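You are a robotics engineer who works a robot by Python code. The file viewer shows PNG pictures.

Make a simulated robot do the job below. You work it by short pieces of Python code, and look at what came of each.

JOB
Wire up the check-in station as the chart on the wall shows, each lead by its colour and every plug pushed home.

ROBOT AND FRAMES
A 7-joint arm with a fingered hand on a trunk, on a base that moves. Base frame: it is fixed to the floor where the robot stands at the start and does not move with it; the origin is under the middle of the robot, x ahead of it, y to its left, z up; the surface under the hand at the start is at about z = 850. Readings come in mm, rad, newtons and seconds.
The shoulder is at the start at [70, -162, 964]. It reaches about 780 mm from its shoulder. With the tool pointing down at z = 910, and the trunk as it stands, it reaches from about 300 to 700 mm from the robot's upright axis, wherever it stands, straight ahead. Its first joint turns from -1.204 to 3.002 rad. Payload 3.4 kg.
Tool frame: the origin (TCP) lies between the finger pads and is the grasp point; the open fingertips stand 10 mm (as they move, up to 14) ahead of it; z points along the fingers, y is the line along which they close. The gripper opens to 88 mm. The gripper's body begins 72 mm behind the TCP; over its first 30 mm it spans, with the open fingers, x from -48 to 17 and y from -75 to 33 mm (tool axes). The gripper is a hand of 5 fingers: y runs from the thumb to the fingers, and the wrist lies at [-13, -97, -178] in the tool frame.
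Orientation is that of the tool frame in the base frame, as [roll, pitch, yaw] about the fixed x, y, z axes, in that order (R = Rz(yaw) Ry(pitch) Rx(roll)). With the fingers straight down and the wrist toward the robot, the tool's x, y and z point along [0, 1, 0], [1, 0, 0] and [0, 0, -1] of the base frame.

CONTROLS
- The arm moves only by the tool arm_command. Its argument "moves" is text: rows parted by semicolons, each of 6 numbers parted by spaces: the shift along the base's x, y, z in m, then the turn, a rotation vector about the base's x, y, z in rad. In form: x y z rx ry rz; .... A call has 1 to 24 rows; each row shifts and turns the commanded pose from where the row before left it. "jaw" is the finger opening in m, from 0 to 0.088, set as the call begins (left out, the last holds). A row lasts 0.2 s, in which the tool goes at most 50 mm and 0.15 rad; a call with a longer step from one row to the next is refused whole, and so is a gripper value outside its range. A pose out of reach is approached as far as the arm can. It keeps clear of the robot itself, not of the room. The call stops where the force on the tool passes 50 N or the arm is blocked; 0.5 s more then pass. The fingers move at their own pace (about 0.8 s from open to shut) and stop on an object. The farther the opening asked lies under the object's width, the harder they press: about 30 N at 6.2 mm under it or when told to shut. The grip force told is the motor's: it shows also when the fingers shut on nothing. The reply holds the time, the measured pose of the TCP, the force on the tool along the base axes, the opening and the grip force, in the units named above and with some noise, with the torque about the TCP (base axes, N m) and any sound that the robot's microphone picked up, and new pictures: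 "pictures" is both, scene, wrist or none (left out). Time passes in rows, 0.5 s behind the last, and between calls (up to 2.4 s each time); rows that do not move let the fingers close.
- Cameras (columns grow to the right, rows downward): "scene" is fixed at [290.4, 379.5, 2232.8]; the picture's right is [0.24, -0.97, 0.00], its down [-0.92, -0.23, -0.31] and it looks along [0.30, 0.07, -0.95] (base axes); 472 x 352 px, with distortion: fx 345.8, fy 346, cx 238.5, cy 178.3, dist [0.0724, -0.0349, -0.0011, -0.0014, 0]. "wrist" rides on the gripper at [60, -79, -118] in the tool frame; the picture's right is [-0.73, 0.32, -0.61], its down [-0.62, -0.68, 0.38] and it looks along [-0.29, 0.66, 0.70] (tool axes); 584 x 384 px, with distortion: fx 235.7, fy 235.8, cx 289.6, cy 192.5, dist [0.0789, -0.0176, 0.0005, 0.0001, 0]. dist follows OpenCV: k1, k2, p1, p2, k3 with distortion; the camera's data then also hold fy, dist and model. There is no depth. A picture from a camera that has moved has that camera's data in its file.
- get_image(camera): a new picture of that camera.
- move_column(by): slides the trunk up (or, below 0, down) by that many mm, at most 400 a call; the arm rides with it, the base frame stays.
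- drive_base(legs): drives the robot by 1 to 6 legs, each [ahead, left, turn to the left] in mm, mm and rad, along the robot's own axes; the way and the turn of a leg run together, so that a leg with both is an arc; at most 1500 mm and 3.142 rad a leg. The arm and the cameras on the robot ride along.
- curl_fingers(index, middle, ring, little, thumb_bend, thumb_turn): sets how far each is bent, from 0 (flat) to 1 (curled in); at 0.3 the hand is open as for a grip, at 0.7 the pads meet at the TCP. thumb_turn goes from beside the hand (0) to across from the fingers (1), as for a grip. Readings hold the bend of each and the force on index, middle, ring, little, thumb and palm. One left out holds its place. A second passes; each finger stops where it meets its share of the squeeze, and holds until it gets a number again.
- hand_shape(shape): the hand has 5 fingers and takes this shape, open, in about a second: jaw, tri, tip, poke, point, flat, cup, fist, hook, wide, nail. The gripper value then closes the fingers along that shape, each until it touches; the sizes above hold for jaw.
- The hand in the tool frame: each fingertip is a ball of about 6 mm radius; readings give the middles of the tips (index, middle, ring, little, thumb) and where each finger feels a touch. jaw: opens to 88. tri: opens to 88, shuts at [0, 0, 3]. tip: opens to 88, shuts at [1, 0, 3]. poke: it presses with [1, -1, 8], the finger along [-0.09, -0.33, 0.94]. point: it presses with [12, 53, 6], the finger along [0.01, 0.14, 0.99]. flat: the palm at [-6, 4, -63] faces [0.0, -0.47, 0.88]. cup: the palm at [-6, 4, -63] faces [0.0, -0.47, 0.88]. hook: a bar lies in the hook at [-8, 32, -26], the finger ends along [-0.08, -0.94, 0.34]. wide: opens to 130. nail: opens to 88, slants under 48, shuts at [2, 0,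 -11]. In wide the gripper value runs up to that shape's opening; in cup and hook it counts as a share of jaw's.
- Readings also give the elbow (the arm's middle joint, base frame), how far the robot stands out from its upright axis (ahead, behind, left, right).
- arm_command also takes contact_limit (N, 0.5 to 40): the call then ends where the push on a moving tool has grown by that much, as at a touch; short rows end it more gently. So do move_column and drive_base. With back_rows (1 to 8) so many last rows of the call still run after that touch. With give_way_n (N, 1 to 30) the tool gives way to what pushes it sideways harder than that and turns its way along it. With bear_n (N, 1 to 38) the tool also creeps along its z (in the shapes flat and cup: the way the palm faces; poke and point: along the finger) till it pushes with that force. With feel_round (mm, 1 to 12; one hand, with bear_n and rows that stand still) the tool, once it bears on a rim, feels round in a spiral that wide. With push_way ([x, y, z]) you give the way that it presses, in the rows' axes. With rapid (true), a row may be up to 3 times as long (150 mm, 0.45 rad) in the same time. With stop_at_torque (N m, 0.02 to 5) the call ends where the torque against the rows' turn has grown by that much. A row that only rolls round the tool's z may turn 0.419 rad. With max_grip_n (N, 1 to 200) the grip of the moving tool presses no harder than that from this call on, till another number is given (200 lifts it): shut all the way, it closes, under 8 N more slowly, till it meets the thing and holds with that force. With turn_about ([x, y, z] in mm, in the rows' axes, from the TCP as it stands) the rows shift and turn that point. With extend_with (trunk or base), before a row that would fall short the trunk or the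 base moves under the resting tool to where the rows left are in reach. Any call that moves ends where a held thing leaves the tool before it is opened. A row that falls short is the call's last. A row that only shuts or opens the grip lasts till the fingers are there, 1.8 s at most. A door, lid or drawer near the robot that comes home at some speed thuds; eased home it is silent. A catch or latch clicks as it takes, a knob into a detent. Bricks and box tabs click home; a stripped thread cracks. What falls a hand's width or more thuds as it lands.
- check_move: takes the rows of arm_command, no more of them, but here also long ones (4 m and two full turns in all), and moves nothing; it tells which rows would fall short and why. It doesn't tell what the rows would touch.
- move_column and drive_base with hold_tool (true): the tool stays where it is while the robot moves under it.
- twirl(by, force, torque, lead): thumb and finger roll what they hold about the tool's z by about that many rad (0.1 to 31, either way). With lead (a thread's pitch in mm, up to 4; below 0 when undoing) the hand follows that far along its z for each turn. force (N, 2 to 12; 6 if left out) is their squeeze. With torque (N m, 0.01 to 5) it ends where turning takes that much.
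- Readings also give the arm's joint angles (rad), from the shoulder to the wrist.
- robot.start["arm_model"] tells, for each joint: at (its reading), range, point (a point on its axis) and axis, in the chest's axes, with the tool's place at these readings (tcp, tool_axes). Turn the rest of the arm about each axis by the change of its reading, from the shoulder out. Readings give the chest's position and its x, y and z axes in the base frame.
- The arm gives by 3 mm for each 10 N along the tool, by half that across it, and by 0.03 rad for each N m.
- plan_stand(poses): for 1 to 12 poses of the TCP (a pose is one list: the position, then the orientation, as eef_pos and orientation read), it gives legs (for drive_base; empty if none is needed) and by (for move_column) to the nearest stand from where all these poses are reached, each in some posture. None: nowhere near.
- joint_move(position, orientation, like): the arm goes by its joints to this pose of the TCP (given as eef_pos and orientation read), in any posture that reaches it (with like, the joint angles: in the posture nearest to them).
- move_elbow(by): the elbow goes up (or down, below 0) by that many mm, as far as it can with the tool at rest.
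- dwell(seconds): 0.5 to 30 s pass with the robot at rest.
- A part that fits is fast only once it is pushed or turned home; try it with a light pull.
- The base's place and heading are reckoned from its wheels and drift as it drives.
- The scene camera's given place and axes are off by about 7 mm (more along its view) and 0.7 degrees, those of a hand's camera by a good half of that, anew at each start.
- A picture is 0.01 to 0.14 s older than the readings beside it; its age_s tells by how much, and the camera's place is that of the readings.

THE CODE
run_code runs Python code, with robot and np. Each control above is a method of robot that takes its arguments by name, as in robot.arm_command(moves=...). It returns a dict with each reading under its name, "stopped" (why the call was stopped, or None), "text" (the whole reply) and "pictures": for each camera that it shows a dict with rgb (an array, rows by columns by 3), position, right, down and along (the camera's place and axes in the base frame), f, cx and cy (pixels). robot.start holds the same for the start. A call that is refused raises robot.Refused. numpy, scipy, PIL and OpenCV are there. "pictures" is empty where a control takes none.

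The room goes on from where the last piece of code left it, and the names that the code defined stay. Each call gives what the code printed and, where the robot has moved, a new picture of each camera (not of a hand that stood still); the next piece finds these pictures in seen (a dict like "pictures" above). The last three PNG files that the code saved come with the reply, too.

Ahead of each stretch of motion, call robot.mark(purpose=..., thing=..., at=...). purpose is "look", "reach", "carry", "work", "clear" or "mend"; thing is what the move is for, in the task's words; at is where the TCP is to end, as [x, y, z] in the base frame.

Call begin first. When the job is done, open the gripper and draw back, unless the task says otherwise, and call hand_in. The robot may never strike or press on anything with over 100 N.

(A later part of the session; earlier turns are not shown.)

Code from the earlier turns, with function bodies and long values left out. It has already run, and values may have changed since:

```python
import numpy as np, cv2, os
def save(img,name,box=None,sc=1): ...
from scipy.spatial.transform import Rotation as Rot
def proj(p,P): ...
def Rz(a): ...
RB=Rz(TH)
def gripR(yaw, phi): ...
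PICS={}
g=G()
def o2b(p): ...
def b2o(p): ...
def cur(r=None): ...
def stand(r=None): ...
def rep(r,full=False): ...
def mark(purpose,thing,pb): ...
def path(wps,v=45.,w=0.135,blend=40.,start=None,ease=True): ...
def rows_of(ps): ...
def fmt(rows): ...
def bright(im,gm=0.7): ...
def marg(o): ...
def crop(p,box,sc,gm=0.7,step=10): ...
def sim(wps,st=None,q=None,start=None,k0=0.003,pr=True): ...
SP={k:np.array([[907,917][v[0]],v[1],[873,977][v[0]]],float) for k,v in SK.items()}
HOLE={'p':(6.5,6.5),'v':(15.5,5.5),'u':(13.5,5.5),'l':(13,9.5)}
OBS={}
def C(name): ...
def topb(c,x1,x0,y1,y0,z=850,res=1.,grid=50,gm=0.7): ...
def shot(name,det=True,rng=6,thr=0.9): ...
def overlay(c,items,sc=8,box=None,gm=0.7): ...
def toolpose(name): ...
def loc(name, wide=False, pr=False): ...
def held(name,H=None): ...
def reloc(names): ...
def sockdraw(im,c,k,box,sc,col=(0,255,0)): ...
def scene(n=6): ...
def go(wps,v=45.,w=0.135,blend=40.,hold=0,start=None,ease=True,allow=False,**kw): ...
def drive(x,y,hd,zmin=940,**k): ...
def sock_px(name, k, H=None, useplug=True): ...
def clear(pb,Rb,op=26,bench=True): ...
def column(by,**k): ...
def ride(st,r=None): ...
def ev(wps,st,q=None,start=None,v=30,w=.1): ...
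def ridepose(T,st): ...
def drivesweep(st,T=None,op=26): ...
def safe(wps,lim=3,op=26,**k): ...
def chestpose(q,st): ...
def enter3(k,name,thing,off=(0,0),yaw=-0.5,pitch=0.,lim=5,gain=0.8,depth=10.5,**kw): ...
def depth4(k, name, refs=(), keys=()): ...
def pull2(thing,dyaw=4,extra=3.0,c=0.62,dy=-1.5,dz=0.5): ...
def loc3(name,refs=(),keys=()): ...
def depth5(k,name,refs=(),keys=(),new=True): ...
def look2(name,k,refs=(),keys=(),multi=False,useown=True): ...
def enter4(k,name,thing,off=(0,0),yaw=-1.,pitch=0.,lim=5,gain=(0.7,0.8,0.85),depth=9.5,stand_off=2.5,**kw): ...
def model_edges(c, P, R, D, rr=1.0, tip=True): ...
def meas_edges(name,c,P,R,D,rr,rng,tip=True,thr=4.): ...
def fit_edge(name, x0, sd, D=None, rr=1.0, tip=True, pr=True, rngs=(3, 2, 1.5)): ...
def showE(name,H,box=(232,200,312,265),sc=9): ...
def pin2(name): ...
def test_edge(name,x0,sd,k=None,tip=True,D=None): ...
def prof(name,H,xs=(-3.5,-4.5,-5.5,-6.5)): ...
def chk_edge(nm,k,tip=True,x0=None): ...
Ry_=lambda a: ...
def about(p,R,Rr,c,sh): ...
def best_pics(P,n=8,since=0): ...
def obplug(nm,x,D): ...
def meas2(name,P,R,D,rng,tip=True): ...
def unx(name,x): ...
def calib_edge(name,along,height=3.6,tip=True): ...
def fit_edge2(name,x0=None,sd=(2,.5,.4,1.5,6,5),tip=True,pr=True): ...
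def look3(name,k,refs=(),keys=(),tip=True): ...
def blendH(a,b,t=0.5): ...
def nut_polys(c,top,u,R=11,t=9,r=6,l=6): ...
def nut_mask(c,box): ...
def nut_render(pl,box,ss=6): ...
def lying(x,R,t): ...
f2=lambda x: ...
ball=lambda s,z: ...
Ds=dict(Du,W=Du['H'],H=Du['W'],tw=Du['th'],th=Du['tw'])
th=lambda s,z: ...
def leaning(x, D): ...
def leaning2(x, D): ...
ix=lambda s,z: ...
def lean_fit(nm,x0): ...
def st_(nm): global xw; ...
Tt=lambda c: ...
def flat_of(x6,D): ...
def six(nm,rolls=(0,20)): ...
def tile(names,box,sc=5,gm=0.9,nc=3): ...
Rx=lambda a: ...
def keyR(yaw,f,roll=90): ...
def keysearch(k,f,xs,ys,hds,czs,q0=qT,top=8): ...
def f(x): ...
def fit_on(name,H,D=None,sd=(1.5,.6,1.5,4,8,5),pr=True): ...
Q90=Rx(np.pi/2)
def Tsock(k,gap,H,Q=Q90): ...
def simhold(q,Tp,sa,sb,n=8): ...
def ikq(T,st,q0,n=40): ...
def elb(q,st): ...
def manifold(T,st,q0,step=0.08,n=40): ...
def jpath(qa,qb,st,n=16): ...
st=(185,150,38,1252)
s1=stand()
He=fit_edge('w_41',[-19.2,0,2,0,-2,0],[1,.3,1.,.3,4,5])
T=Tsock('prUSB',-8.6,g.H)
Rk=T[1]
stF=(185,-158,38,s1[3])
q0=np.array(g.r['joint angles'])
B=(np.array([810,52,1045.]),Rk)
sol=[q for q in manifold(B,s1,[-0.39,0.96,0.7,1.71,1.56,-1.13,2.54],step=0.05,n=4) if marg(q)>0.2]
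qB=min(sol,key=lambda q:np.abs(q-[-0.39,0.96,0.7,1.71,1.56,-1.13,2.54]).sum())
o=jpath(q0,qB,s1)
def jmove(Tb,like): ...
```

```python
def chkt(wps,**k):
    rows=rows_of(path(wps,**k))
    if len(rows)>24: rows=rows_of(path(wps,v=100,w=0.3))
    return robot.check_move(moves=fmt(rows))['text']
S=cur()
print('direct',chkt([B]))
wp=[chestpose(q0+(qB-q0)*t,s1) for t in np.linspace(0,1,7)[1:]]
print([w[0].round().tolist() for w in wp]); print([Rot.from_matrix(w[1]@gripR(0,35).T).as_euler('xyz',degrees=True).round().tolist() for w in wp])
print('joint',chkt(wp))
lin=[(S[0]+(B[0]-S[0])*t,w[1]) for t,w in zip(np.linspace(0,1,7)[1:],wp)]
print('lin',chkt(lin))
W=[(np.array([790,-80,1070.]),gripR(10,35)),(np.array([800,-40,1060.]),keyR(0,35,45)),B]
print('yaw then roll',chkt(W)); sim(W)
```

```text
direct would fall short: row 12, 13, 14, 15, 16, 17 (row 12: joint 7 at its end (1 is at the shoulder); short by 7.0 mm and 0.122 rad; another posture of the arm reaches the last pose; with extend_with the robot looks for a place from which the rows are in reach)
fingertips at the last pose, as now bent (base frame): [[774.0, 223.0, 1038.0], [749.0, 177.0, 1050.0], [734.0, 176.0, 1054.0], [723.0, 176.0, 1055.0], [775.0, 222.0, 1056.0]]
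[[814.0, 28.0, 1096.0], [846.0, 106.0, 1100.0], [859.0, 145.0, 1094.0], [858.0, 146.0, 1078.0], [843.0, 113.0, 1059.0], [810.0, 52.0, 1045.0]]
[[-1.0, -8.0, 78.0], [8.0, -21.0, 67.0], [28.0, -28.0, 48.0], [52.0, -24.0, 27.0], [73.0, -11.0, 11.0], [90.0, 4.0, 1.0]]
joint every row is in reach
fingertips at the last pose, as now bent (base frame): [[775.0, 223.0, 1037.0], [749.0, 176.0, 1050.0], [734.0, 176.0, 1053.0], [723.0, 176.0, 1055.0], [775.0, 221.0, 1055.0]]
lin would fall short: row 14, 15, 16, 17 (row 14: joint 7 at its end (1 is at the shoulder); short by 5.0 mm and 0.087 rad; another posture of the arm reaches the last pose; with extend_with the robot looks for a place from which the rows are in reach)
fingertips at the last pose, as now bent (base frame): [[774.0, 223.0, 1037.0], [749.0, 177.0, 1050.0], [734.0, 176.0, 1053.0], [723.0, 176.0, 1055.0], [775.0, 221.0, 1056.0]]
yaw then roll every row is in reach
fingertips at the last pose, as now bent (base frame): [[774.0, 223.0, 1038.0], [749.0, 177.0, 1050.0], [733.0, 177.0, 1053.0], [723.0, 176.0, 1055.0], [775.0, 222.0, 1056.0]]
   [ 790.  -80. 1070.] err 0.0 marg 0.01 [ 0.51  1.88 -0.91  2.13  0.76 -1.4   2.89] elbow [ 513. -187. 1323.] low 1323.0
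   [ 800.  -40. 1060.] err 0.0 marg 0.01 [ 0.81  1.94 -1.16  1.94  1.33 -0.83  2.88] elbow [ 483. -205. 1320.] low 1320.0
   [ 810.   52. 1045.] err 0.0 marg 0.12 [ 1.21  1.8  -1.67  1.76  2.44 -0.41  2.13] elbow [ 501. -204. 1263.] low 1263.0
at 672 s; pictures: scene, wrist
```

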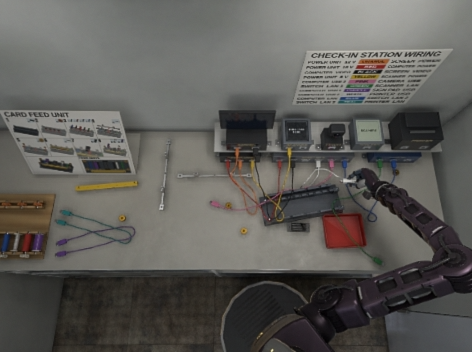

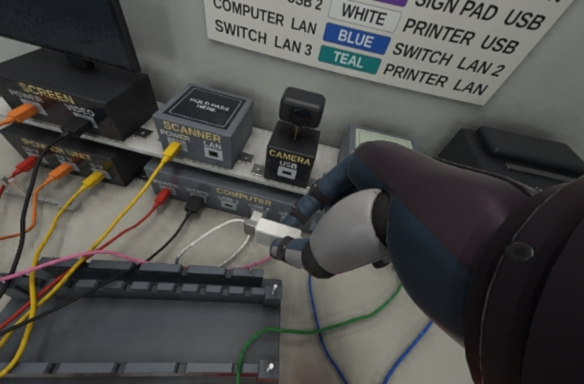

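```python
def Reul(r_,p_,y_): return Rot.from_euler('xyz',[r_,p_,y_],degrees=True).as_matrix()@gripR(0,35)
out=[]
for yF,cz in ((-125,1170),(-140,1200),(-150,1230)):
  stF=(186,yF,s1[2],cz); E=ridepose((T[0]+[-36,0,0],T[1]),stF); E=(E[0]+[0,0,s1[3]-cz],E[1])
  for nm,W in (('a',[(np.array([790,-75,1075.]),Reul(10,-8,35)),(np.array([815,-70,1065.]),Reul(50,-8,5)),E]),
               ('b',[(np.array([795,-60,1075.]),Reul(8,-15,45)),(np.array([825,-50,1065.]),Reul(50,-15,15)),E]),
               ('c',[(np.array([800,-90,1075.]),Reul(0,0,25)),(np.array([830,-80,1065.]),Reul(45,0,0)),E])):
    o=ev(W,s1,start=cur(),v=20,w=0.08); q=o[-1][3]; S2=chestpose(q,stF); o2=ev([(T[0]+[-20,0,0],T[1]),T],stF,q=q,start=S2,v=8)
    print((yF,cz),nm,E[0].round(),'err %.1f marg %.2f'%(max(a[0] for a in o),min(a[1] for a in o)),q.round(2),'elb',[elb(x,stF).round().tolist() for x in (q,o2[-1][3])],o2[-1][3].round(2),round(o2[-1][0],1),chkt(W).split('\n')[0][:60])
```

```text
(-125, 1170) a [ 866.  -68. 1052.] err 0.0 marg 0.04 [ 1.27  1.72 -1.74  1.14  2.82 -0.88  1.67] elb [[519.0, -462.0, 1171.0], [553.0, -433.0, 1157.0]] [ 1.34  1.56 -1.8   0.87  2.85 -1.    1.64] 0.0 every row is in reach
(-125, 1170) b [ 866.  -68. 1052.] err 1.8 marg 0.04 [ 1.26  1.71 -1.73  1.14  2.82 -0.88  1.66] elb [[519.0, -462.0, 1171.0], [553.0, -433.0, 1157.0]] [ 1.33  1.56 -1.79  0.87  2.85 -1.    1.64] 0.0 every row is in reach
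(-125, 1170) c [ 866.  -68. 1052.] err 0.0 marg 0.01 [ 1.19  1.71 -1.68  1.14  2.85 -0.87  1.65] elb [[520.0, -461.0, 1174.0], [553.0, -433.0, 1157.0]] [ 1.26  1.56 -1.73  0.87  2.85 -1.    1.64] 0.0 every row is in reach
(-140, 1200) a [ 866.  -53. 1022.] err 18.4 marg 0.00 [ 1.31  1.67 -1.87  1.15  2.86 -0.8   1.58] elb [[528.0, -470.0, 1193.0], [542.0, -458.0, 1187.0]] [ 1.39  1.61 -1.96  1.04  2.86 -0.85  1.57] 23.5 every row is in reach
(-140, 1200) b [ 866.  -53. 1022.] err 19.0 marg 0.00 [ 1.3   1.67 -1.87  1.15  2.86 -0.8   1.58] elb [[528.0, -470.0, 1193.0], [542.0, -458.0, 1187.0]] [ 1.39  1.61 -1.95  1.04  2.86 -0.85  1.57] 23.7 every row is in reach
(-140, 1200) c [ 866.  -53. 1022.] err 27.4 marg 0.00 [ 1.2   1.67 -1.79  1.15  2.86 -0.8   1.56] elb [[529.0, -469.0, 1195.0], [542.0, -458.0, 1188.0]] [ 1.31  1.61 -1.88  1.04  2.86 -0.85  1.57] 26.3 every row is in reach
(-150, 1230) a [866. -43. 992.] err 68.3 marg 0.00 [ 1.35  1.61 -2.03  1.11  2.86 -0.77  1.44] elb [[541.0, -469.0, 1215.0], [555.0, -456.0, 1210.0]] [ 1.3   1.54 -2.01  0.99  2.86 -0.83  1.43] 79.9 every row is in reach
(-150, 1230) b [866. -43. 992.] err 67.7 marg 0.00 [ 1.36  1.61 -2.04  1.11  2.86 -0.77  1.44] elb [[541.0, -469.0, 1215.0], [555.0, -456.0, 1210.0]] [ 1.31  1.54 -2.02  0.99  2.86 -0.83  1.43] 80.2 every row is in reach
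(-150, 1230) c [866. -43. 992.] err 73.7 marg 0.00 [ 1.18  1.6  -1.88  1.11  2.86 -0.77  1.43] elb [[542.0, -469.0, 1216.0], [554.0, -457.0, 1209.0]] [ 1.15  1.54 -1.85  0.99  2.86 -0.83  1.44] 75.9 every row is in reach
at 672 s; pictures: scene, wrist
```

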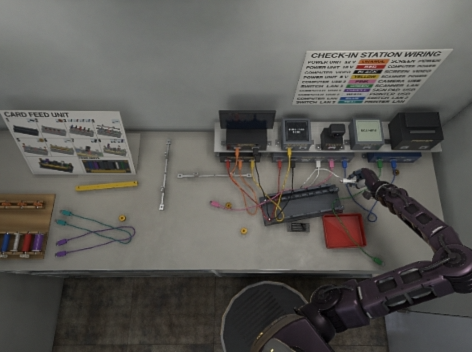

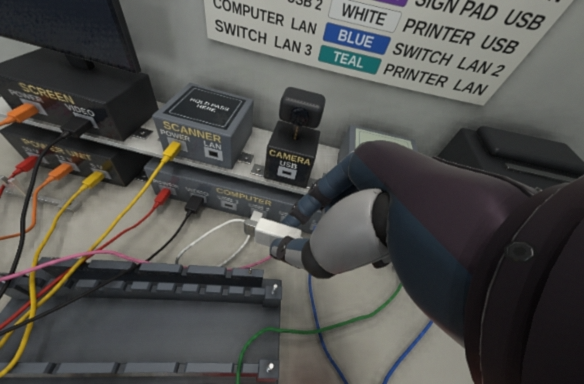

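```python
stF=(186,-125,s1[2],1170); E=(np.array([858,-68,1052.]),T[1])
W=[(np.array([790,-75,1075.]),Reul(10,-8,35)),(np.array([815,-70,1065.]),Reul(50,-8,5)),E]
safe(W,op=9,lim=20); print(g.r['trunk travel'] if 'trunk travel' in g.r else [k for k in g.r])
mark('carry','white lead: plug for PRINTER USB',E[0])
go(W,v=25,w=0.11); print(g.r['finger forces'],g.r['fingertips'][0],g.r['fingertips'][4],'elbow',o2b(g.r['elbow']).round())
shot('w_42',rng=10,thr=.85); He=fit_edge('w_42',g.ex,[1,.3,1.,.3,6,6]); save(showE('w_42',He,box=(235,205,315,275)),'a.png')
save(topb(scene(2),1000,460,560,-520,res=1.0),'b.png')
```

```text
clearance: all over 12
['stopped', 'text', 'time_s', 'eef_pos', 'orientation', 'ft_force', 'moment', 'grip_width', 'gripper_force', 'shape', 'bend', 'finger forces', 'fingertips', 'touch', 'joint angles', 'elbow', 'trunk travel left (down, up)', 'robot x, y, heading', 'stands out', 'chest position', 'chest axes', 'stops so far', 'pictures']
t 676.9 tcp [ 856.9  -68.7 1052.5] yaw/tilt/roll [-90.1, -6.0, 86.0] F [ 0.4 -0.3 -0.3] w 4.7 gf 14.4 q [ 1.29  1.76 -1.74  1.22  2.78 -0.85  1.7 ] stop: None
     touch: [[1.2, 5.4, 3.6], -, -, -, [1.5, -6.4, 3.4]]
     joints allow a turn about the tool's z of: [0.349, -2.443]
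     stops so far: 1, the hardest at 54 N
[13.3, 0.0, 0.0, 0.1, 13.3, 0.1] [1.8, 8.3, 3.0] [1.5, -9.7, 2.4] elbow [ 511. -198. 1255.]
w_42  scLAN(2.0,-1.8|0.33) cam(1.5,-1.8|0.94)
   edge w_42 32 [-18.7  -0.    1.8   0.2  -5.    5.6] +- [0.1 0.3 0.5 0.3 0.9 0.9] med 0.11 px
at 677 s; pictures: scene, wrist, a.png, b.png
```

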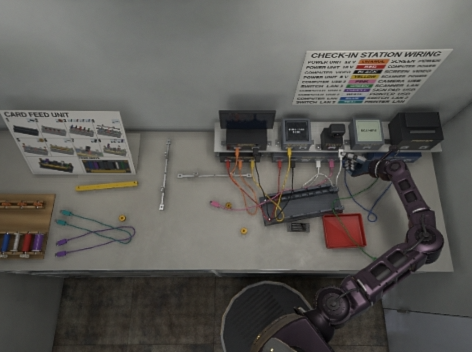

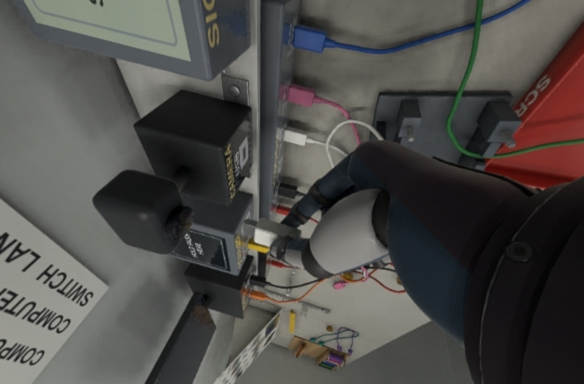

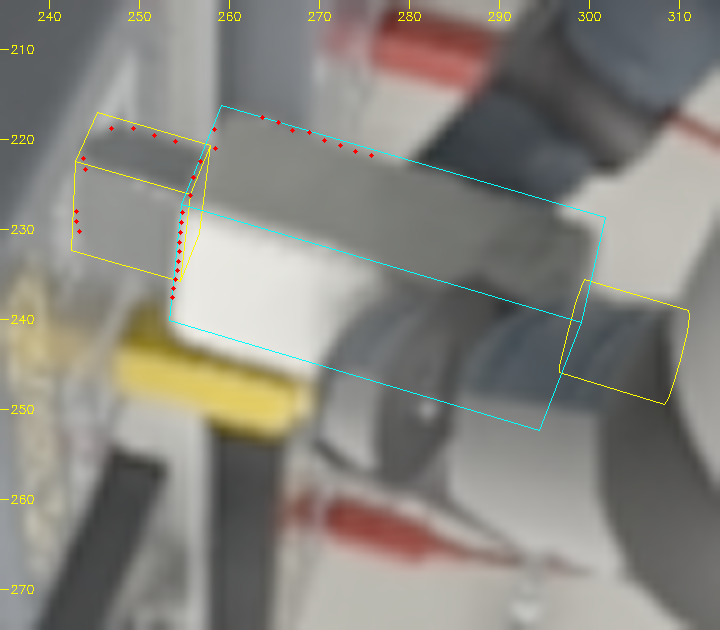

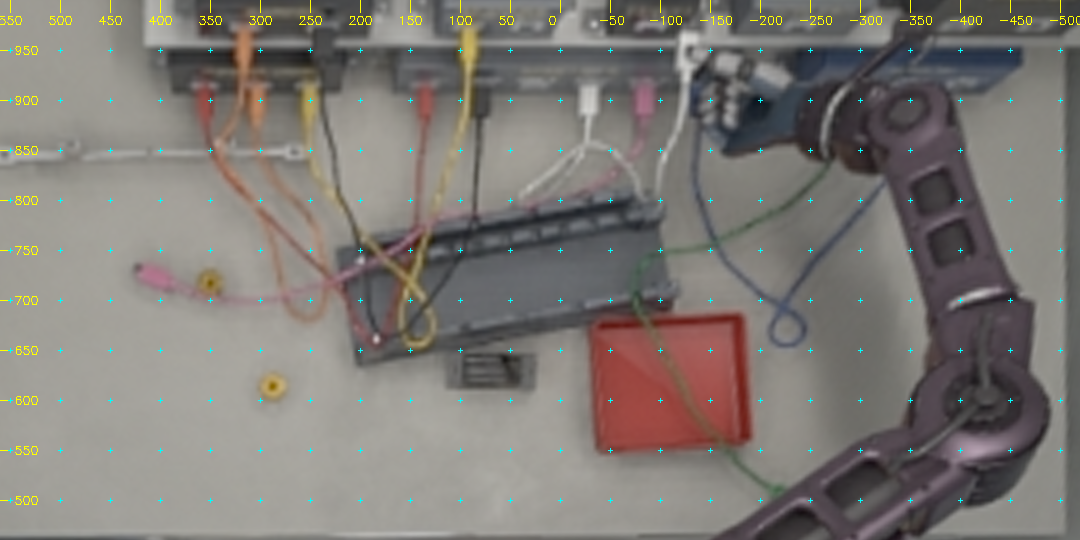

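```python
sc=scene(3); im=cv2.resize(bright(sc['rgb'],0.7).astype(np.uint8),None,fx=3,fy=3,interpolation=cv2.INTER_CUBIC)
def ln(a,b,col):
    q=proj(sc,np.linspace(a,b,20)); q=q[~np.isnan(q).any(1)]
    for u in q: cv2.circle(im,tuple(np.round((u+.5)*3).astype(int).tolist()),2,col,-1)
ln([1050,-560,851],[1050,-560,1800],(255,0,0)); ln([-300,-560,0],[500,-560,0],(255,0,0)); ln([467,-505,851],[1050,-505,851],(0,255,0))
save(im[:,900:],'a.png'); print(g.r['trunk travel left (down, up)'],g.r['stands out'])
```

```text
[-736.0, 204.0] [408.0, 261.0, 261.0, 707.0]
at 677 s; pictures: a.png
```

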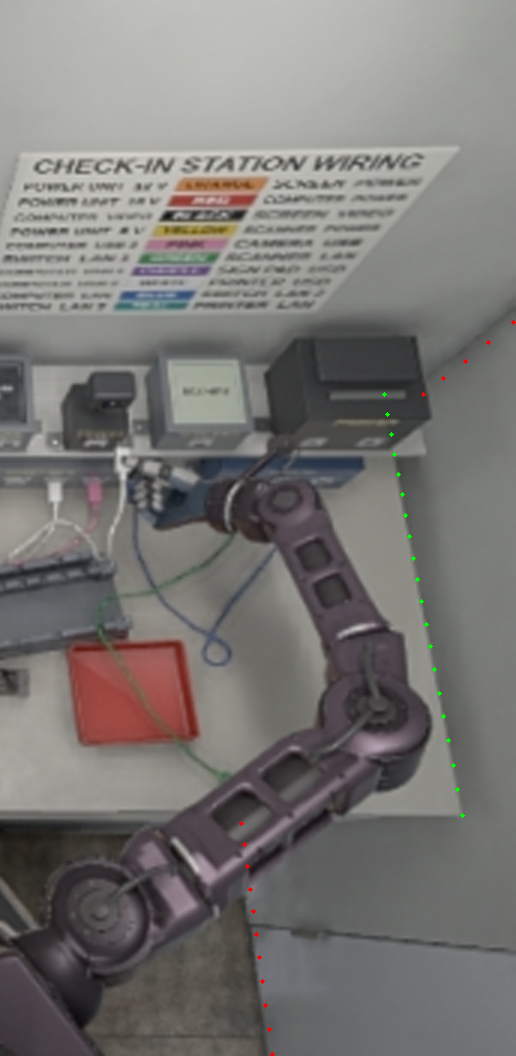

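```python
st=(187,-120,s1[2],stand()[3]); drivesweep(st,op=9)
mark('carry','white lead: plug for PRINTER USB',ride(st)[0]+[0,0,-70])
drive(*st[:3])
shot('w_43',rng=10,thr=.85); reloc(['w_43']); print(stand(),cur()[0].round(1),'elbow',o2b(g.r['elbow']).round(),g.r['finger forces'])
print(sorted([(round(float(v[0])),a,int(v[1])) for a,v in clear(cur()[0]+[0,0,-76],cur()[1],9).items()])[:5])
He=fit_edge('w_43',g.ex,[1,.3,1.,.3,6,6]); save(showE('w_43',He,box=(235,205,315,275)),'a.png')
save(topb(scene(2),1000,460,560,-520,res=1.0),'b.png')
```

```text
drive: clearance (19, 'rwall', 26, [856.0, -334.0, 1052.0]) base x max 188 hand [[857.0, -69.0, 1052.0], [856.0, -212.0, 1052.0], [856.0, -334.0, 1052.0]]
t 679.4 tcp [ 855.2 -331.3 1053.1] yaw/tilt/roll [-88.7, -5.5, 86.2] F [-0.1  0.  -0.3] w 4.7 gf 14.4 q [ 1.29  1.76 -1.74  1.22  2.78 -0.85  1.7 ] stop: None
     touch: [[0.5, 4.4, 2.6], -, -, -, [0.9, -6.0, 3.5]]
     stops so far: 1, the hardest at 54 N
   stand [ 185.2 -118.6   38.3 1249.1]
w_43  sign(3.2,10.0|0.41) prUSB(1.8,-0.8|0.92) prLAN(1.0,-1.0|0.93)
   odo 1.78 [8.  0.8 0. ] rms 0.36
(np.float64(185.83911308603084), np.float64(-119.21751301107713), np.float64(38.345271796741386), 1249.1) [ 855.9 -331.7 1053.1] elbow [ 508. -465. 1254.] [13.3, 0.1, 0.0, 0.1, 13.3, 0.0]
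[(22, 'rwall', 26), (49, 'shelf', 0), (56, 'printer', 16), (63, 'switch', 0), (65, 'p_LAN2', 6)]
   edge w_43 30 [-18.5   0.2  -1.2   0.2  -3.9   9. ] +- [0.1 0.4 0.6 0.3 1.2 1.1] med 0.17 px
at 680 s; pictures: scene, wrist, a.png, b.png
```

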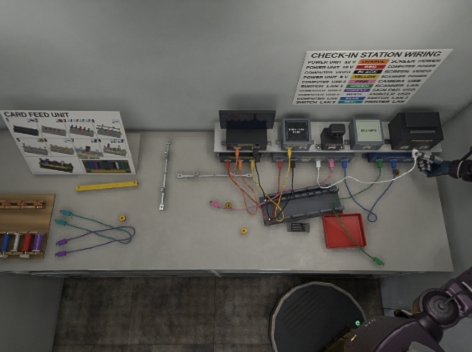

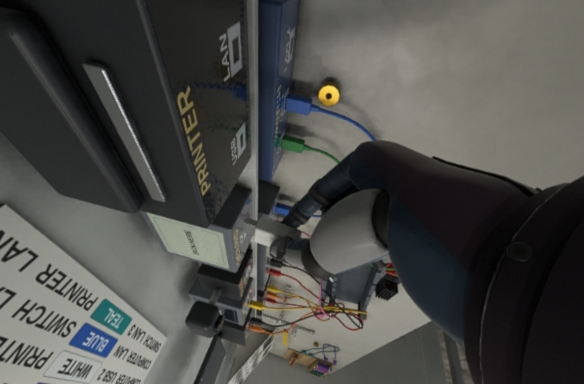

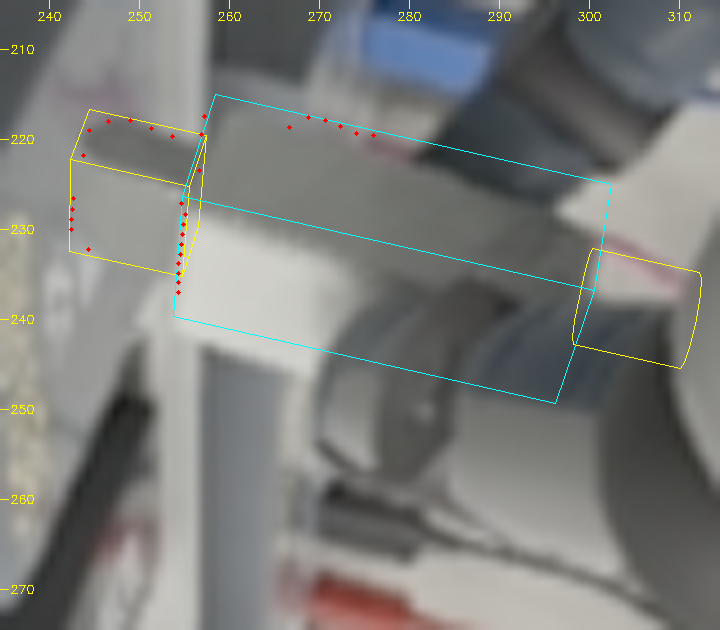

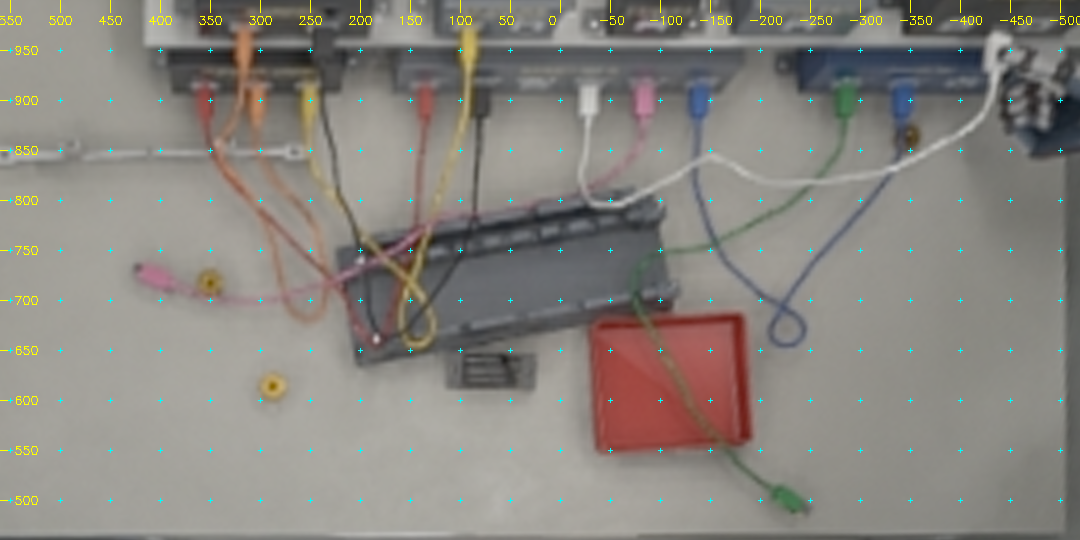

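```python
g.H=g.H0=unx('w_43',[-18.7,0,1.5,0,-4,4.5]); Tp=Tsock('prUSB',7,g.H); print(Tp[0].round(1),(Tp[0]+Tp[1]@[-13,-97,-178]).round())
mark('carry','white lead: plug for PRINTER USB',Tp[0])
column(-81)
wps=[Tp]; sim(wps+[Tsock('prUSB',-10,g.H)]); safe(wps+[Tsock('prUSB',-10,g.H)],op=9,lim=3)
go(wps,v=12,hold=1); print('elbow',o2b(g.r['elbow']).round(),g.r['finger forces'],g.r['fingertips'][0],g.r['fingertips'][4])
shot('w_44',rng=4,thr=.85); He=fit_edge('w_44',[-18.7,0,1.5,0,-4,4.5],[1,.3,1.,.3,6,6]); im=showE('w_44',He,box=(215,185,315,275)); sockdraw(im,C('w_44'),'prUSB',(215,185,315,275),9); save(np.hstack([im,crop(C('w_44'),(215,185,315,275),9,0.55)]),'a.png')
```

```text
[ 884.  -337.4  970.9] [ 789. -483. 1076.]
t 681.4 tcp [ 855.7 -332.4  973. ] yaw/tilt/roll [-88.7, -5.5, 86.2] F [-0.4  0.4 -0.4] w 4.7 gf 14.1 q [ 1.28  1.76 -1.73  1.22  2.78 -0.85  1.7 ] stop: None
     touch: [[0.9, 5.4, 2.7], -, -, -, [1.1, -5.7, 2.6]]
     stops so far: 1, the hardest at 54 N
   [ 884. -337.  971.] err 0.0 marg 0.01 [ 1.33  1.6  -1.8   0.9   2.85 -1.04  1.61] elbow [ 545. -435. 1160.] low 1160.0
   [ 901. -337.  971.] err 8.5 marg 0.00 [ 1.31  1.51 -1.81  0.74  2.86 -1.11  1.59] elbow [ 564. -416. 1152.] low 1152.0
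   clearance: {'shelf': (7, 0, [901.0, -337.0, 971.0]), 'printer': (11, 16, [901.0, -337.0, 971.0])}
t 683.1 tcp [ 884.8 -338.1  970.4] yaw/tilt/roll [-89.1, -7.2, 85.5] F [-0.2 -0.2 -0.2] w 4.7 gf 13.9 q [ 1.28  1.62 -1.74  0.94  2.83 -1.02  1.63] stop: None
     touch: [[1.0, 5.0, 2.5], -, -, -, [1.2, -5.9, 3.6]]
     joints allow a turn about the tool's z of: [0.175, -2.094]
     stops so far: 1, the hardest at 54 N
elbow [ 539. -437. 1161.] [13.3, 0.1, 0.1, 0.1, 13.1, 0.0] [1.8, 8.3, 3.0] [1.5, -9.7, 2.4]
w_44  prUSB(-3.5,2.0|0.89) prLAN(-1.8,2.0|0.90)
   edge w_44 31 [-18.6  -0.1   1.5   0.1  -7.3   6.3] +- [0.1 0.3 0.5 0.3 1.2 1. ] med 0.17 px
at 683 s; pictures: scene, wrist, a.png
```

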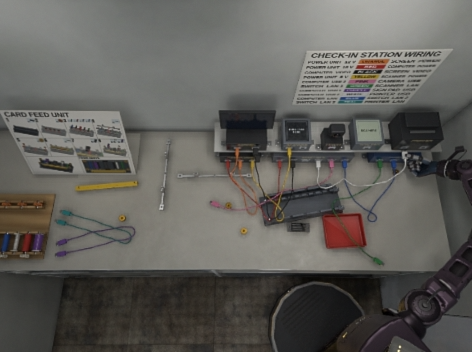

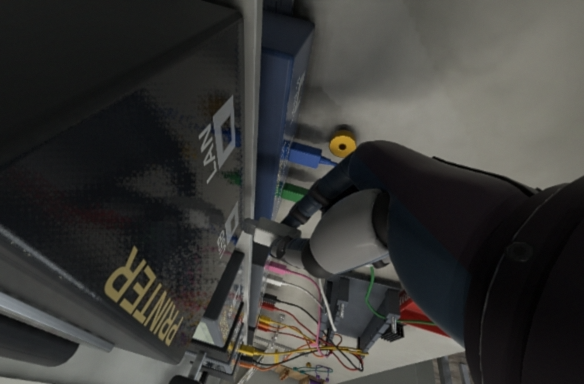

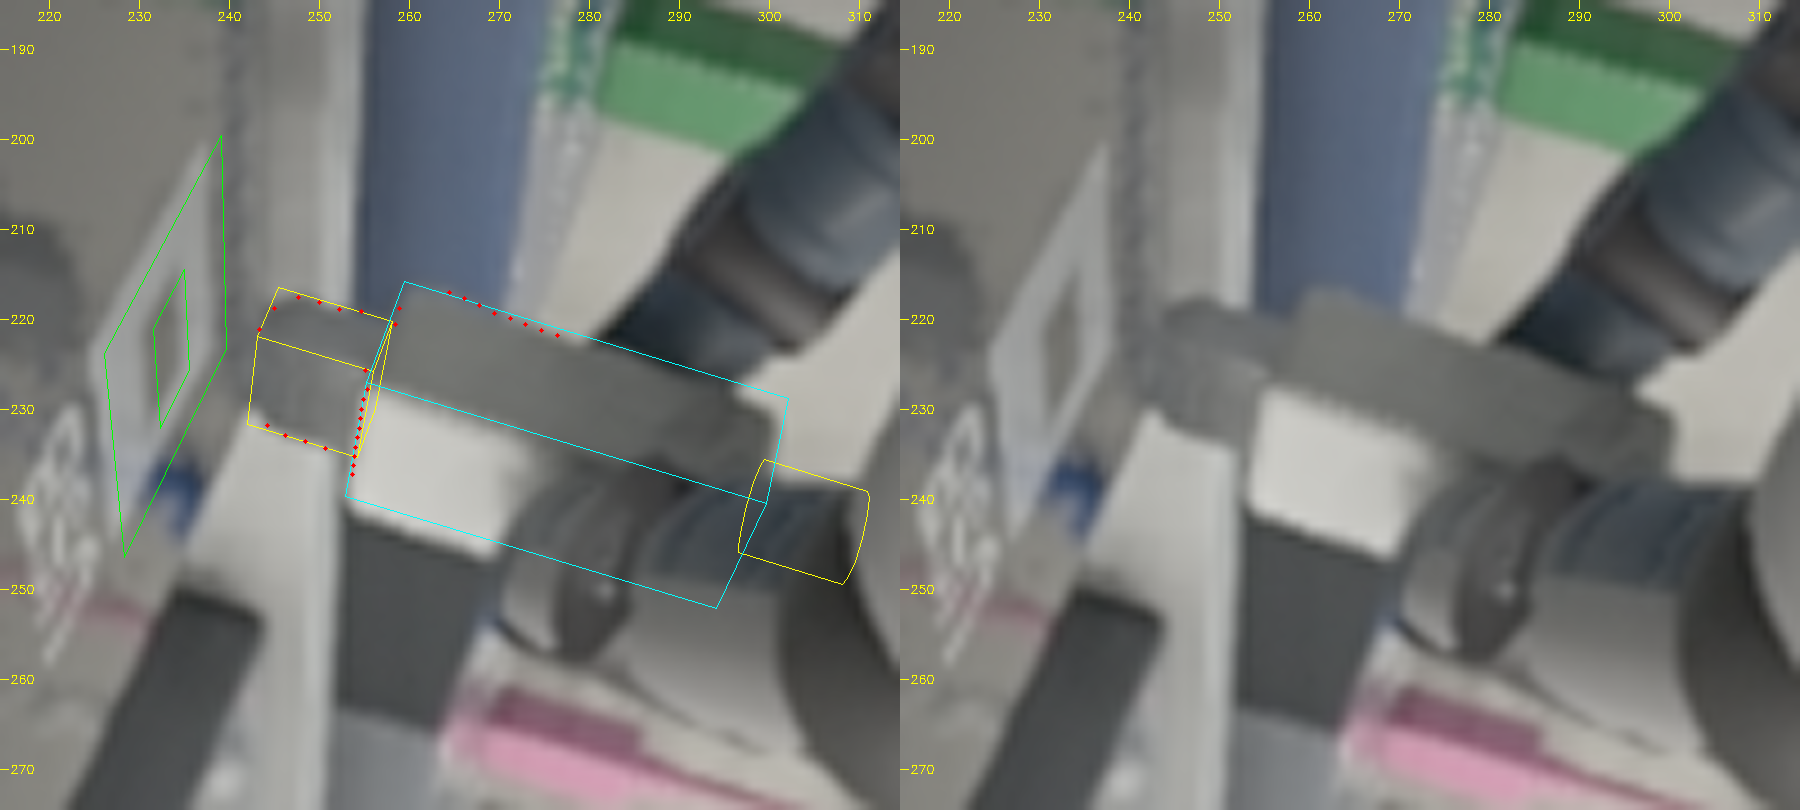

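```python
print(OBS['w_44'],HOLE)
for k_ in ('prUSB','prLAN'):
    o=sock_px('w_44',k_,He); print(k_,o); 
    if o and o[2]>0.6: OBS['w_44'][k_]=o[0]
reloc(['w_43','w_44']); loc('w_44',pr=True); print(PICS['w_43']['nz'].round(3))
def rel_key(name,k,H):
    P,R=held(name,H); Rd=R@Q90.T; tip=P+R[:,0]*8.6; c=C(name); v=SP[k]-c['position']; v[0]=0; v/=np.linalg.norm(v); n=np.array([0,-v[2],v[1]]); d=tip-SP[k]
    print('   tip-sock',d.round(1),'normal %.1f along %.1f'%(d@n,d@v),'rpy',Rot.from_matrix(Rd).as_euler('xyz',degrees=True).round(1),'pinch',(pin2(name)-SP[k]).round(1),'fused-read',(toolpose(name)[0]-cur()[0]).round(1))
for x0,sd in (([-18.7,0,1.5,0,-6,4.5],[1,.3,1.,.3,6,6]),([-18.7,0,2.0,-3,-6,4.5],[1,.3,.3,.3,6,6]),([-18.7,0,1.5,-3,-6,4.5],[1,.3,1,3,6,6])):
    He=fit_edge('w_44',x0,sd); rel_key('w_44','prUSB',He)
box=(215,185,315,275); im=overlay(C('w_44'),[held('w_44',He)+(Ds,)],sc=9,box=box,gm=.55); sockdraw(im,C('w_44'),'prUSB',box,9)
box2=(190,85,270,175); im2=crop(C('w_44'),box2,9,.55); sockdraw(im2,C('w_44'),'prLAN',box2,9); save(np.hstack([im,im2]),'a.png')
```

```text
{'prUSB': array([232.19166105, 222.88113379]), 'prLAN': array([225.79249522, 133.38972064])} {'p': (6.5, 6.5), 'v': (15.5, 5.5), 'u': (13.5, 5.5), 'l': (13, 9.5)}
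prUSB (array([232.22350983, 223.01222757]), array([-1.37427242, -0.410937  ]), np.float64(0.9155370201315265))
prLAN (array([225.75372199, 133.34334305]), array([-2.17674984, -0.9329274 ]), np.float64(0.9077486522660905))
   odo 1.76 [7.6 1.4 0. ] rms 0.35
   loc w_44 [-0.4  0.1 -0.1] [ 0.   -0.01 -0.01] rms 0.08
[ 0.37  -0.141 -0.457  0.001  0.     0.   ]
   edge w_44 32 [-18.6  -0.1   1.5   0.1  -7.1   6.1] +- [0.1 0.3 0.5 0.3 1.2 1. ] med 0.17 px
   tip-sock [-8.  -2.2 -0.3] normal -1.4 along -1.8 rpy [ 0.5 -1.6 -3.4] pinch [-35.2  -2.2  -1. ] fused-read [-1.3 -0.1 -0.5]
   edge w_44 30 [-18.6   0.2   1.8  -2.8  -8.7   7.5] +- [0.1 0.3 0.4 0.4 1.3 1.1] med 0.25 px
   tip-sock [-8.  -2.8 -0. ] normal -1.5 along -2.4 rpy [-2.2 -2.9 -5.1] pinch [-35.2  -2.2  -1. ] fused-read [-1.3 -0.1 -0.5]
   edge w_44 36 [-18.7  -0.2   2.5  12.4  -2.3   0.7] +- [0.2 0.4 0.4 2.2 1.7 1.4] med 0.31 px
   tip-sock [-8.   0.9 -2.2] normal -1.4 along 2.0 rpy [12.5  3.8  1.4] pinch [-35.2  -2.2  -1. ] fused-read [-1.3 -0.1 -0.5]
at 683 s; pictures: a.png
```

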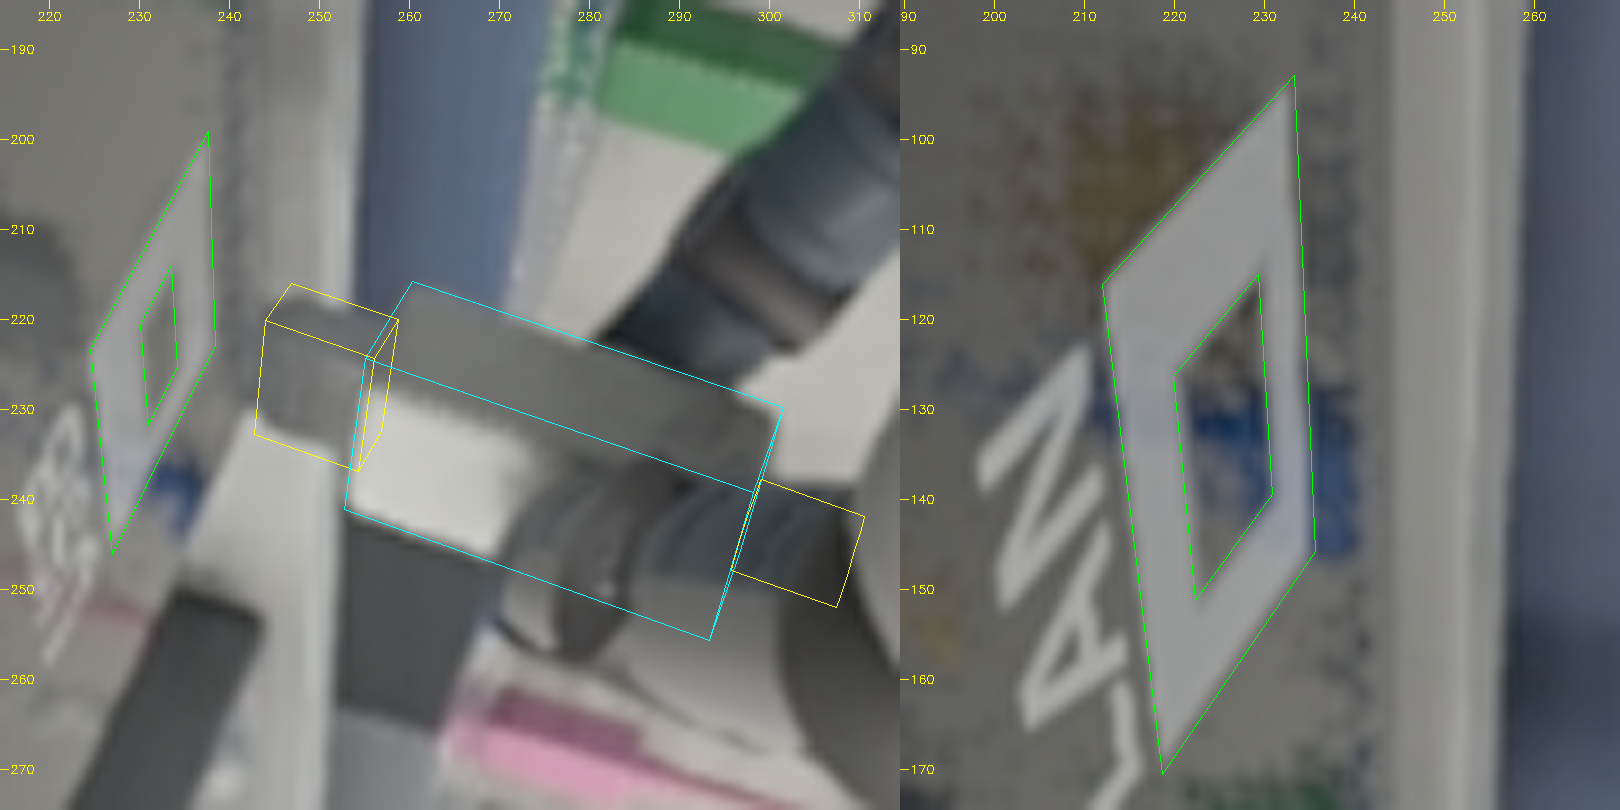

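```python
He=fit_edge('w_44',[-18.7,0,1.8,-5.2,-7,7],[1,.3,.6,.2,6,6]); rel_key('w_44','prUSB',He)
def toDu(H): return H[0],H[1]@Q90.T
def keyalign(name,k,H,rv,stand_off,off=(0,0)):
    P,R=held(name,H); tip=P+R[:,0]*8.6; d=SP[k]-tip+[-stand_off,off[0],off[1]]; p1,R1=cur(); tip=tip+p1-toolpose(name)[0]
    Rr=Rot.from_rotvec(np.radians(rv)).as_matrix(); return (tip+Rr@(p1-tip)+d,Rr@R1)
T1=keyalign('w_44','prUSB',He,[3,2,3.5],3.5,off=(-0.3,0)); T2=(T1[0]+[15,0,0],T1[1]); print(T1[0].round(1),(T2[0]+T2[1]@[-13,-97,-178]).round())
print(sorted([(round(float(v[0])),a,int(v[1])) for a,v in clear(*T2,9).items()])[:5]); print(chkt([T1,T2],v=4,w=0.04)); sim([T1,T2])
```

```text
edge w_44 29 [-18.7   0.1   1.1  -5.1  -9.    8.4] +- [0.1 0.3 0.6 0.2 1.3 1.1] med 0.25 px
   tip-sock [-8.1 -3.6  0.5] normal -1.4 along -3.4 rpy [-4.3 -3.9 -5.4] pinch [-35.2  -2.2  -1. ] fused-read [-1.3 -0.1 -0.5]
[ 888.9 -336.4  970.9] [ 821. -492. 1071.]
[(3, 'rwall', 26), (6, 'shelf', 1), (8, 'printer', 16), (25, 'switch', 2), (54, 'p_LAN2', 6)]
every row is in reach
fingertips at the last pose, as now bent (base frame): [[948.0, -136.0, 962.0], [928.0, -184.0, 974.0], [913.0, -187.0, 978.0], [902.0, -188.0, 980.0], [950.0, -137.0, 980.0]]
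   [ 889. -336.  971.] err 29.6 marg 0.00 [ 1.2   1.48 -1.73  0.64  2.86 -1.26  1.54] elbow [ 569. -409. 1146.] low 1146.0
   [ 904. -336.  971.] err 24.6 marg 0.00 [ 1.1   1.33 -1.57  0.33  2.86 -1.41  1.54] elbow [ 593. -375. 1124.] low 1124.0
at 683 s; pictures: scene, wrist
```

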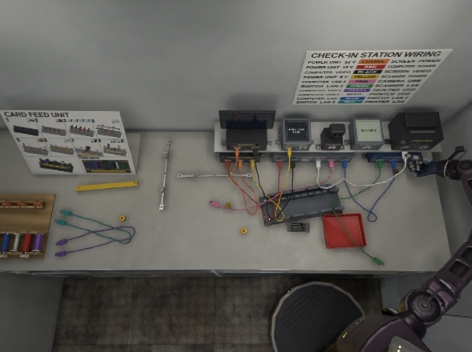

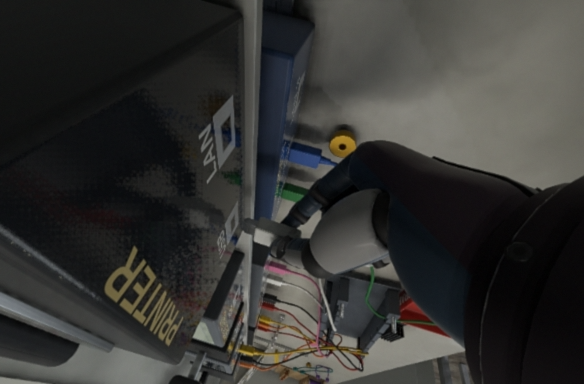

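```python
s2=np.array(stand(),float); q=np.array(g.r['joint angles']); print(s2)
T1=keyalign('w_44','prUSB',He,[3.5,2,2.5],3.5,off=(-0.3,0)); T2=(T1[0]+[15,0,0],T1[1])
for st in ((187,-150,38,1168),(187,-150,32,1168),(187,-140,30,1168),(187,-160,42,1168),(187,-165,38,1168),(187,-135,25,1168)):
    qq,e,m=simhold(q,cur(),s2,np.array(st,float)); o=ev([T1,T2],st,q=qq,start=cur(),v=4,w=.03)
    print(st,round(e,1),qq.round(2),elb(qq,st).round(),[(round(a[0],1),a[3].round(2),elb(a[3],st).round()) for a in o[-1:]])
```

```text
[ 185.43701216 -118.78001362   38.32276544 1170.        ]
(187, -150, 38, 1168) 0.0 [ 1.32  1.62 -1.75  1.06  2.77 -0.92  1.71] [ 541. -471. 1160.] [(6.8, array([ 1.23,  1.46, -1.68,  0.74,  2.86, -1.14,  1.64]), array([ 573., -438., 1145.]))]
(187, -150, 32, 1168) 0.0 [ 1.32  1.48 -1.67  1.05  2.67 -0.92  1.78] [ 538. -480. 1152.] [(0.0, array([ 1.21,  1.32, -1.52,  0.73,  2.72, -1.15,  1.71]), array([ 568., -447., 1133.]))]
(187, -140, 30, 1168) 0.0 [ 1.31  1.43 -1.65  1.    2.66 -0.95  1.77] [ 537. -472. 1148.] [(0.0, array([ 1.21,  1.26, -1.49,  0.65,  2.68, -1.2 ,  1.71]), array([ 569., -435., 1128.]))]
(187, -160, 42, 1168) 0.0 [ 1.36  1.7  -1.81  1.09  2.79 -0.91  1.7 ] [ 543. -473. 1165.] [(31.4, array([ 1.45,  1.55, -1.98,  0.79,  2.86, -1.12,  1.6 ]), array([ 575., -442., 1154.]))]
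(187, -165, 38, 1168) 0.0 [ 1.33  1.62 -1.73  1.11  2.73 -0.88  1.75] [ 541. -486. 1161.] [(0.0, array([ 1.27,  1.48, -1.71,  0.83,  2.86, -1.08,  1.67]), array([ 571., -456., 1148.]))]
(187, -135, 25, 1168) 0.0 [ 1.34  1.31 -1.63  0.95  2.61 -0.97  1.8 ] [ 536. -471. 1142.] [(0.0, array([ 1.26,  1.11, -1.48,  0.55,  2.62, -1.24,  1.71]), array([ 570., -426., 1122.]))]
at 683 s; pictures: none, as the robot has not moved
```

```python
mark('carry','white lead: plug for PRINTER USB',cur()[0])
drive(186,-143,31,hold_tool=True); print('elbow',o2b(g.r['elbow']).round())
def keylook(name,k,keys,x0=None,roll=None):
    shot(name,rng=5,thr=.85); x0=np.array(g.ex if x0 is None else x0,float); H=unx(name,x0)
    for k_ in keys:
        o=sock_px(name,k_,H)
        if o and o[2]>0.7: OBS[name][k_]=o[0]
        elif k_ in OBS[name]: del OBS[name][k_]
    return H
H=keylook('w_45','prUSB',('prUSB','prLAN')); reloc(['w_45']); loc('w_45',pr=True)
He=fit_edge('w_45',[-18.7,0,1.8,-5.2,-7,7],[1,.3,.6,.2,6,6]); rel_key('w_45','prUSB',He)
box=(215,185,315,275); im=overlay(C('w_45'),[held('w_45',He)+(Ds,)],sc=9,box=box,gm=.55); sockdraw(im,C('w_45'),'prUSB',box,9); save(im,'a.png')
```

```text
t 684.9 tcp [ 882.9 -337.   969.8] yaw/tilt/roll [-86.6, -6.7, 85.4] F [-0.2 -0.6 -0.8] w 4.7 gf 14.6 q [ 1.32  1.46 -1.66  1.03  2.65 -0.94  1.78] stop: None
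     touch: [[1.3, 5.4, 2.4], -, -, -, [0.5, -6.0, 2.9]]
     stops so far: 1, the hardest at 54 N
   stand [ 187.7 -142.8   31.2 1169.3]
elbow [ 537. -476. 1150.]
w_45  prUSB(1.0,-0.5|0.89) prLAN(0.8,-0.5|0.92)
   odo 1.72 [8.  1.3 0. ] rms 0.09
   loc w_45 [ 0.  -0.   0.2] [-0.01  0.    0.  ] rms 0.07
   edge w_45 31 [-18.7   0.1   1.3  -5.2  -9.3   7.5] +- [0.1 0.3 0.5 0.2 1.2 1.1] med 0.25 px
   tip-sock [-7.8 -2.8 -0.2] normal -1.6 along -2.2 rpy [-4.7 -2.8 -5.3] pinch [-35.1  -1.5  -1.2] fused-read [ 0.1  0.3 -0.1]
at 685 s; pictures: scene, wrist, a.png
```

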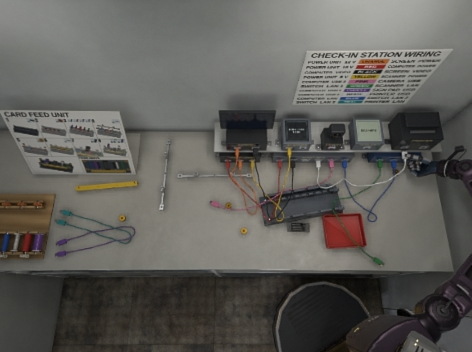

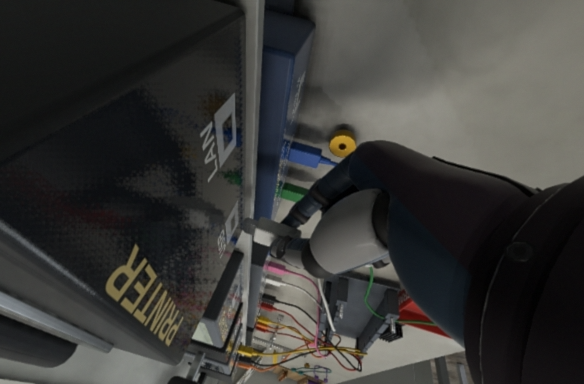

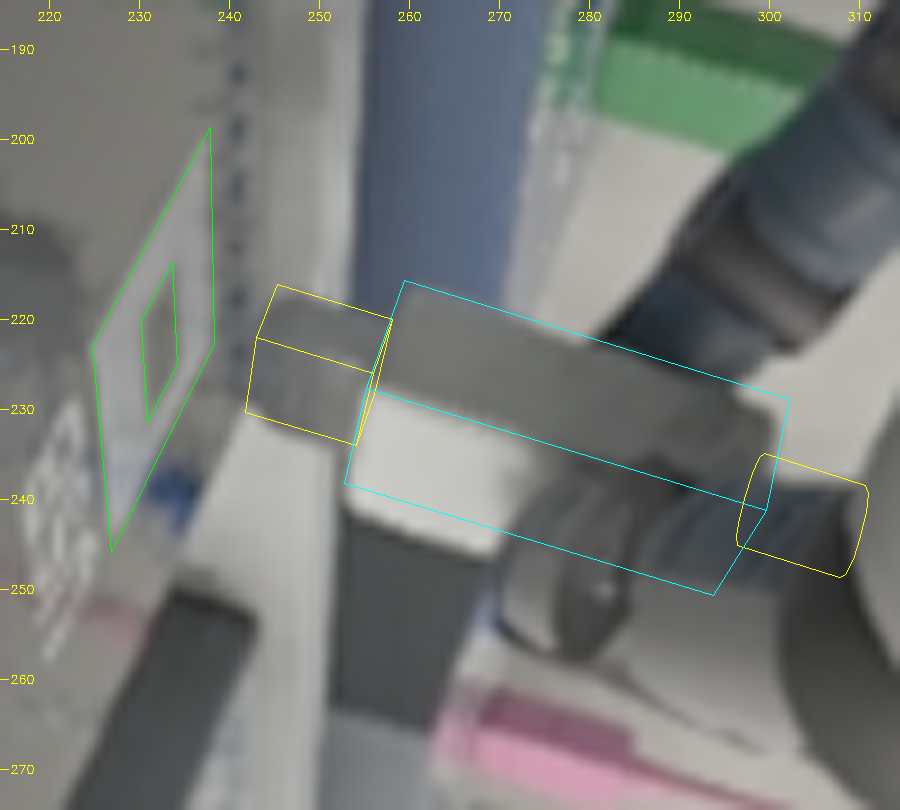

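```python
Ds2=dict(Ds,W=9.7); g.D=Ds2
He=fit_edge('w_45',[-18.7,0,1.8,-2,-7,6],[1,.3,.6,.2,6,6]); rel_key('w_45','prUSB',He)
T1=keyalign('w_45','prUSB',He,[1.5,1.2,2.5],3.0,off=(0,0)); T2=(T1[0]+[15,0,0],T1[1]); print(T1[0].round(1),(T2[0]+T2[1]@[-13,-97,-178]).round()); print(chkt([T1,T2],v=4,w=0.04)[:40])
mark('work','white lead: plug into PRINTER USB',T2[0])
go([T1],v=2.5,w=0.03,hold=1,ease=False)
H=keylook('w_46','prUSB',('prUSB','prLAN')); loc('w_46',pr=True)
He=fit_edge('w_46',[-18.7,0,1.8,-2,-7,6],[1,.3,.6,.2,6,6]); rel_key('w_46','prUSB',He)
box=(215,185,315,275); im=overlay(C('w_46'),[held('w_46',He)+(Ds2,)],sc=9,box=box,gm=.55); sockdraw(im,C('w_46'),'prUSB',box,9); save(np.hstack([im,crop(C('w_46'),box,9,.55)]),'a.png')
```

```text
edge w_45 30 [-18.6  -0.2   1.8  -1.9  -8.4   6.4] +- [0.1 0.3 0.4 0.2 1.2 1.1] med 0.25 px
   tip-sock [-7.9 -1.8 -0.5] normal -1.3 along -1.2 rpy [-1.7 -1.7 -4.4] pinch [-35.1  -1.5  -1.2] fused-read [ 0.1  0.3 -0.1]
[ 888.  -337.2  970.9] [ 817. -489. 1074.]
every row is in reach
fingertips at the 
t 686.0 tcp [ 889.1 -337.1  970.8] yaw/tilt/roll [-99.1, -15.8, 84.3] F [ 0.9 -0.6 -0.8] w 4.7 gf 14.3 q [ 1.31  1.4  -1.65  0.9   2.7  -1.05  1.73] stop: None
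     touch: [[1.4, 5.6, 2.8], -, -, -, [0.9, -6.3, 2.2]]
     joints allow a turn about the tool's z of: [0.175, -0.698]
     stops so far: 1, the hardest at 54 N
w_46  prLAN(-2.2,2.2|0.81)
   loc w_46 [-0.7  0.5  0.1] [-0.02 -0.02 -0.02] rms 0.12
   edge w_46 27 [-19.7  -0.    1.5  -1.9  -8.7   7.3] +- [0.1 0.3 0.5 0.2 1.7 1.4] med 0.42 px
   tip-sock [-1.4 -0.2  0.4] normal 0.3 along -0.3 rpy [-0.1 -1.5 -2.3] pinch [-29.6  -0.5  -0.2] fused-read [-0.4  0.6 -0. ]
at 686 s; pictures: scene, wrist, a.png
```

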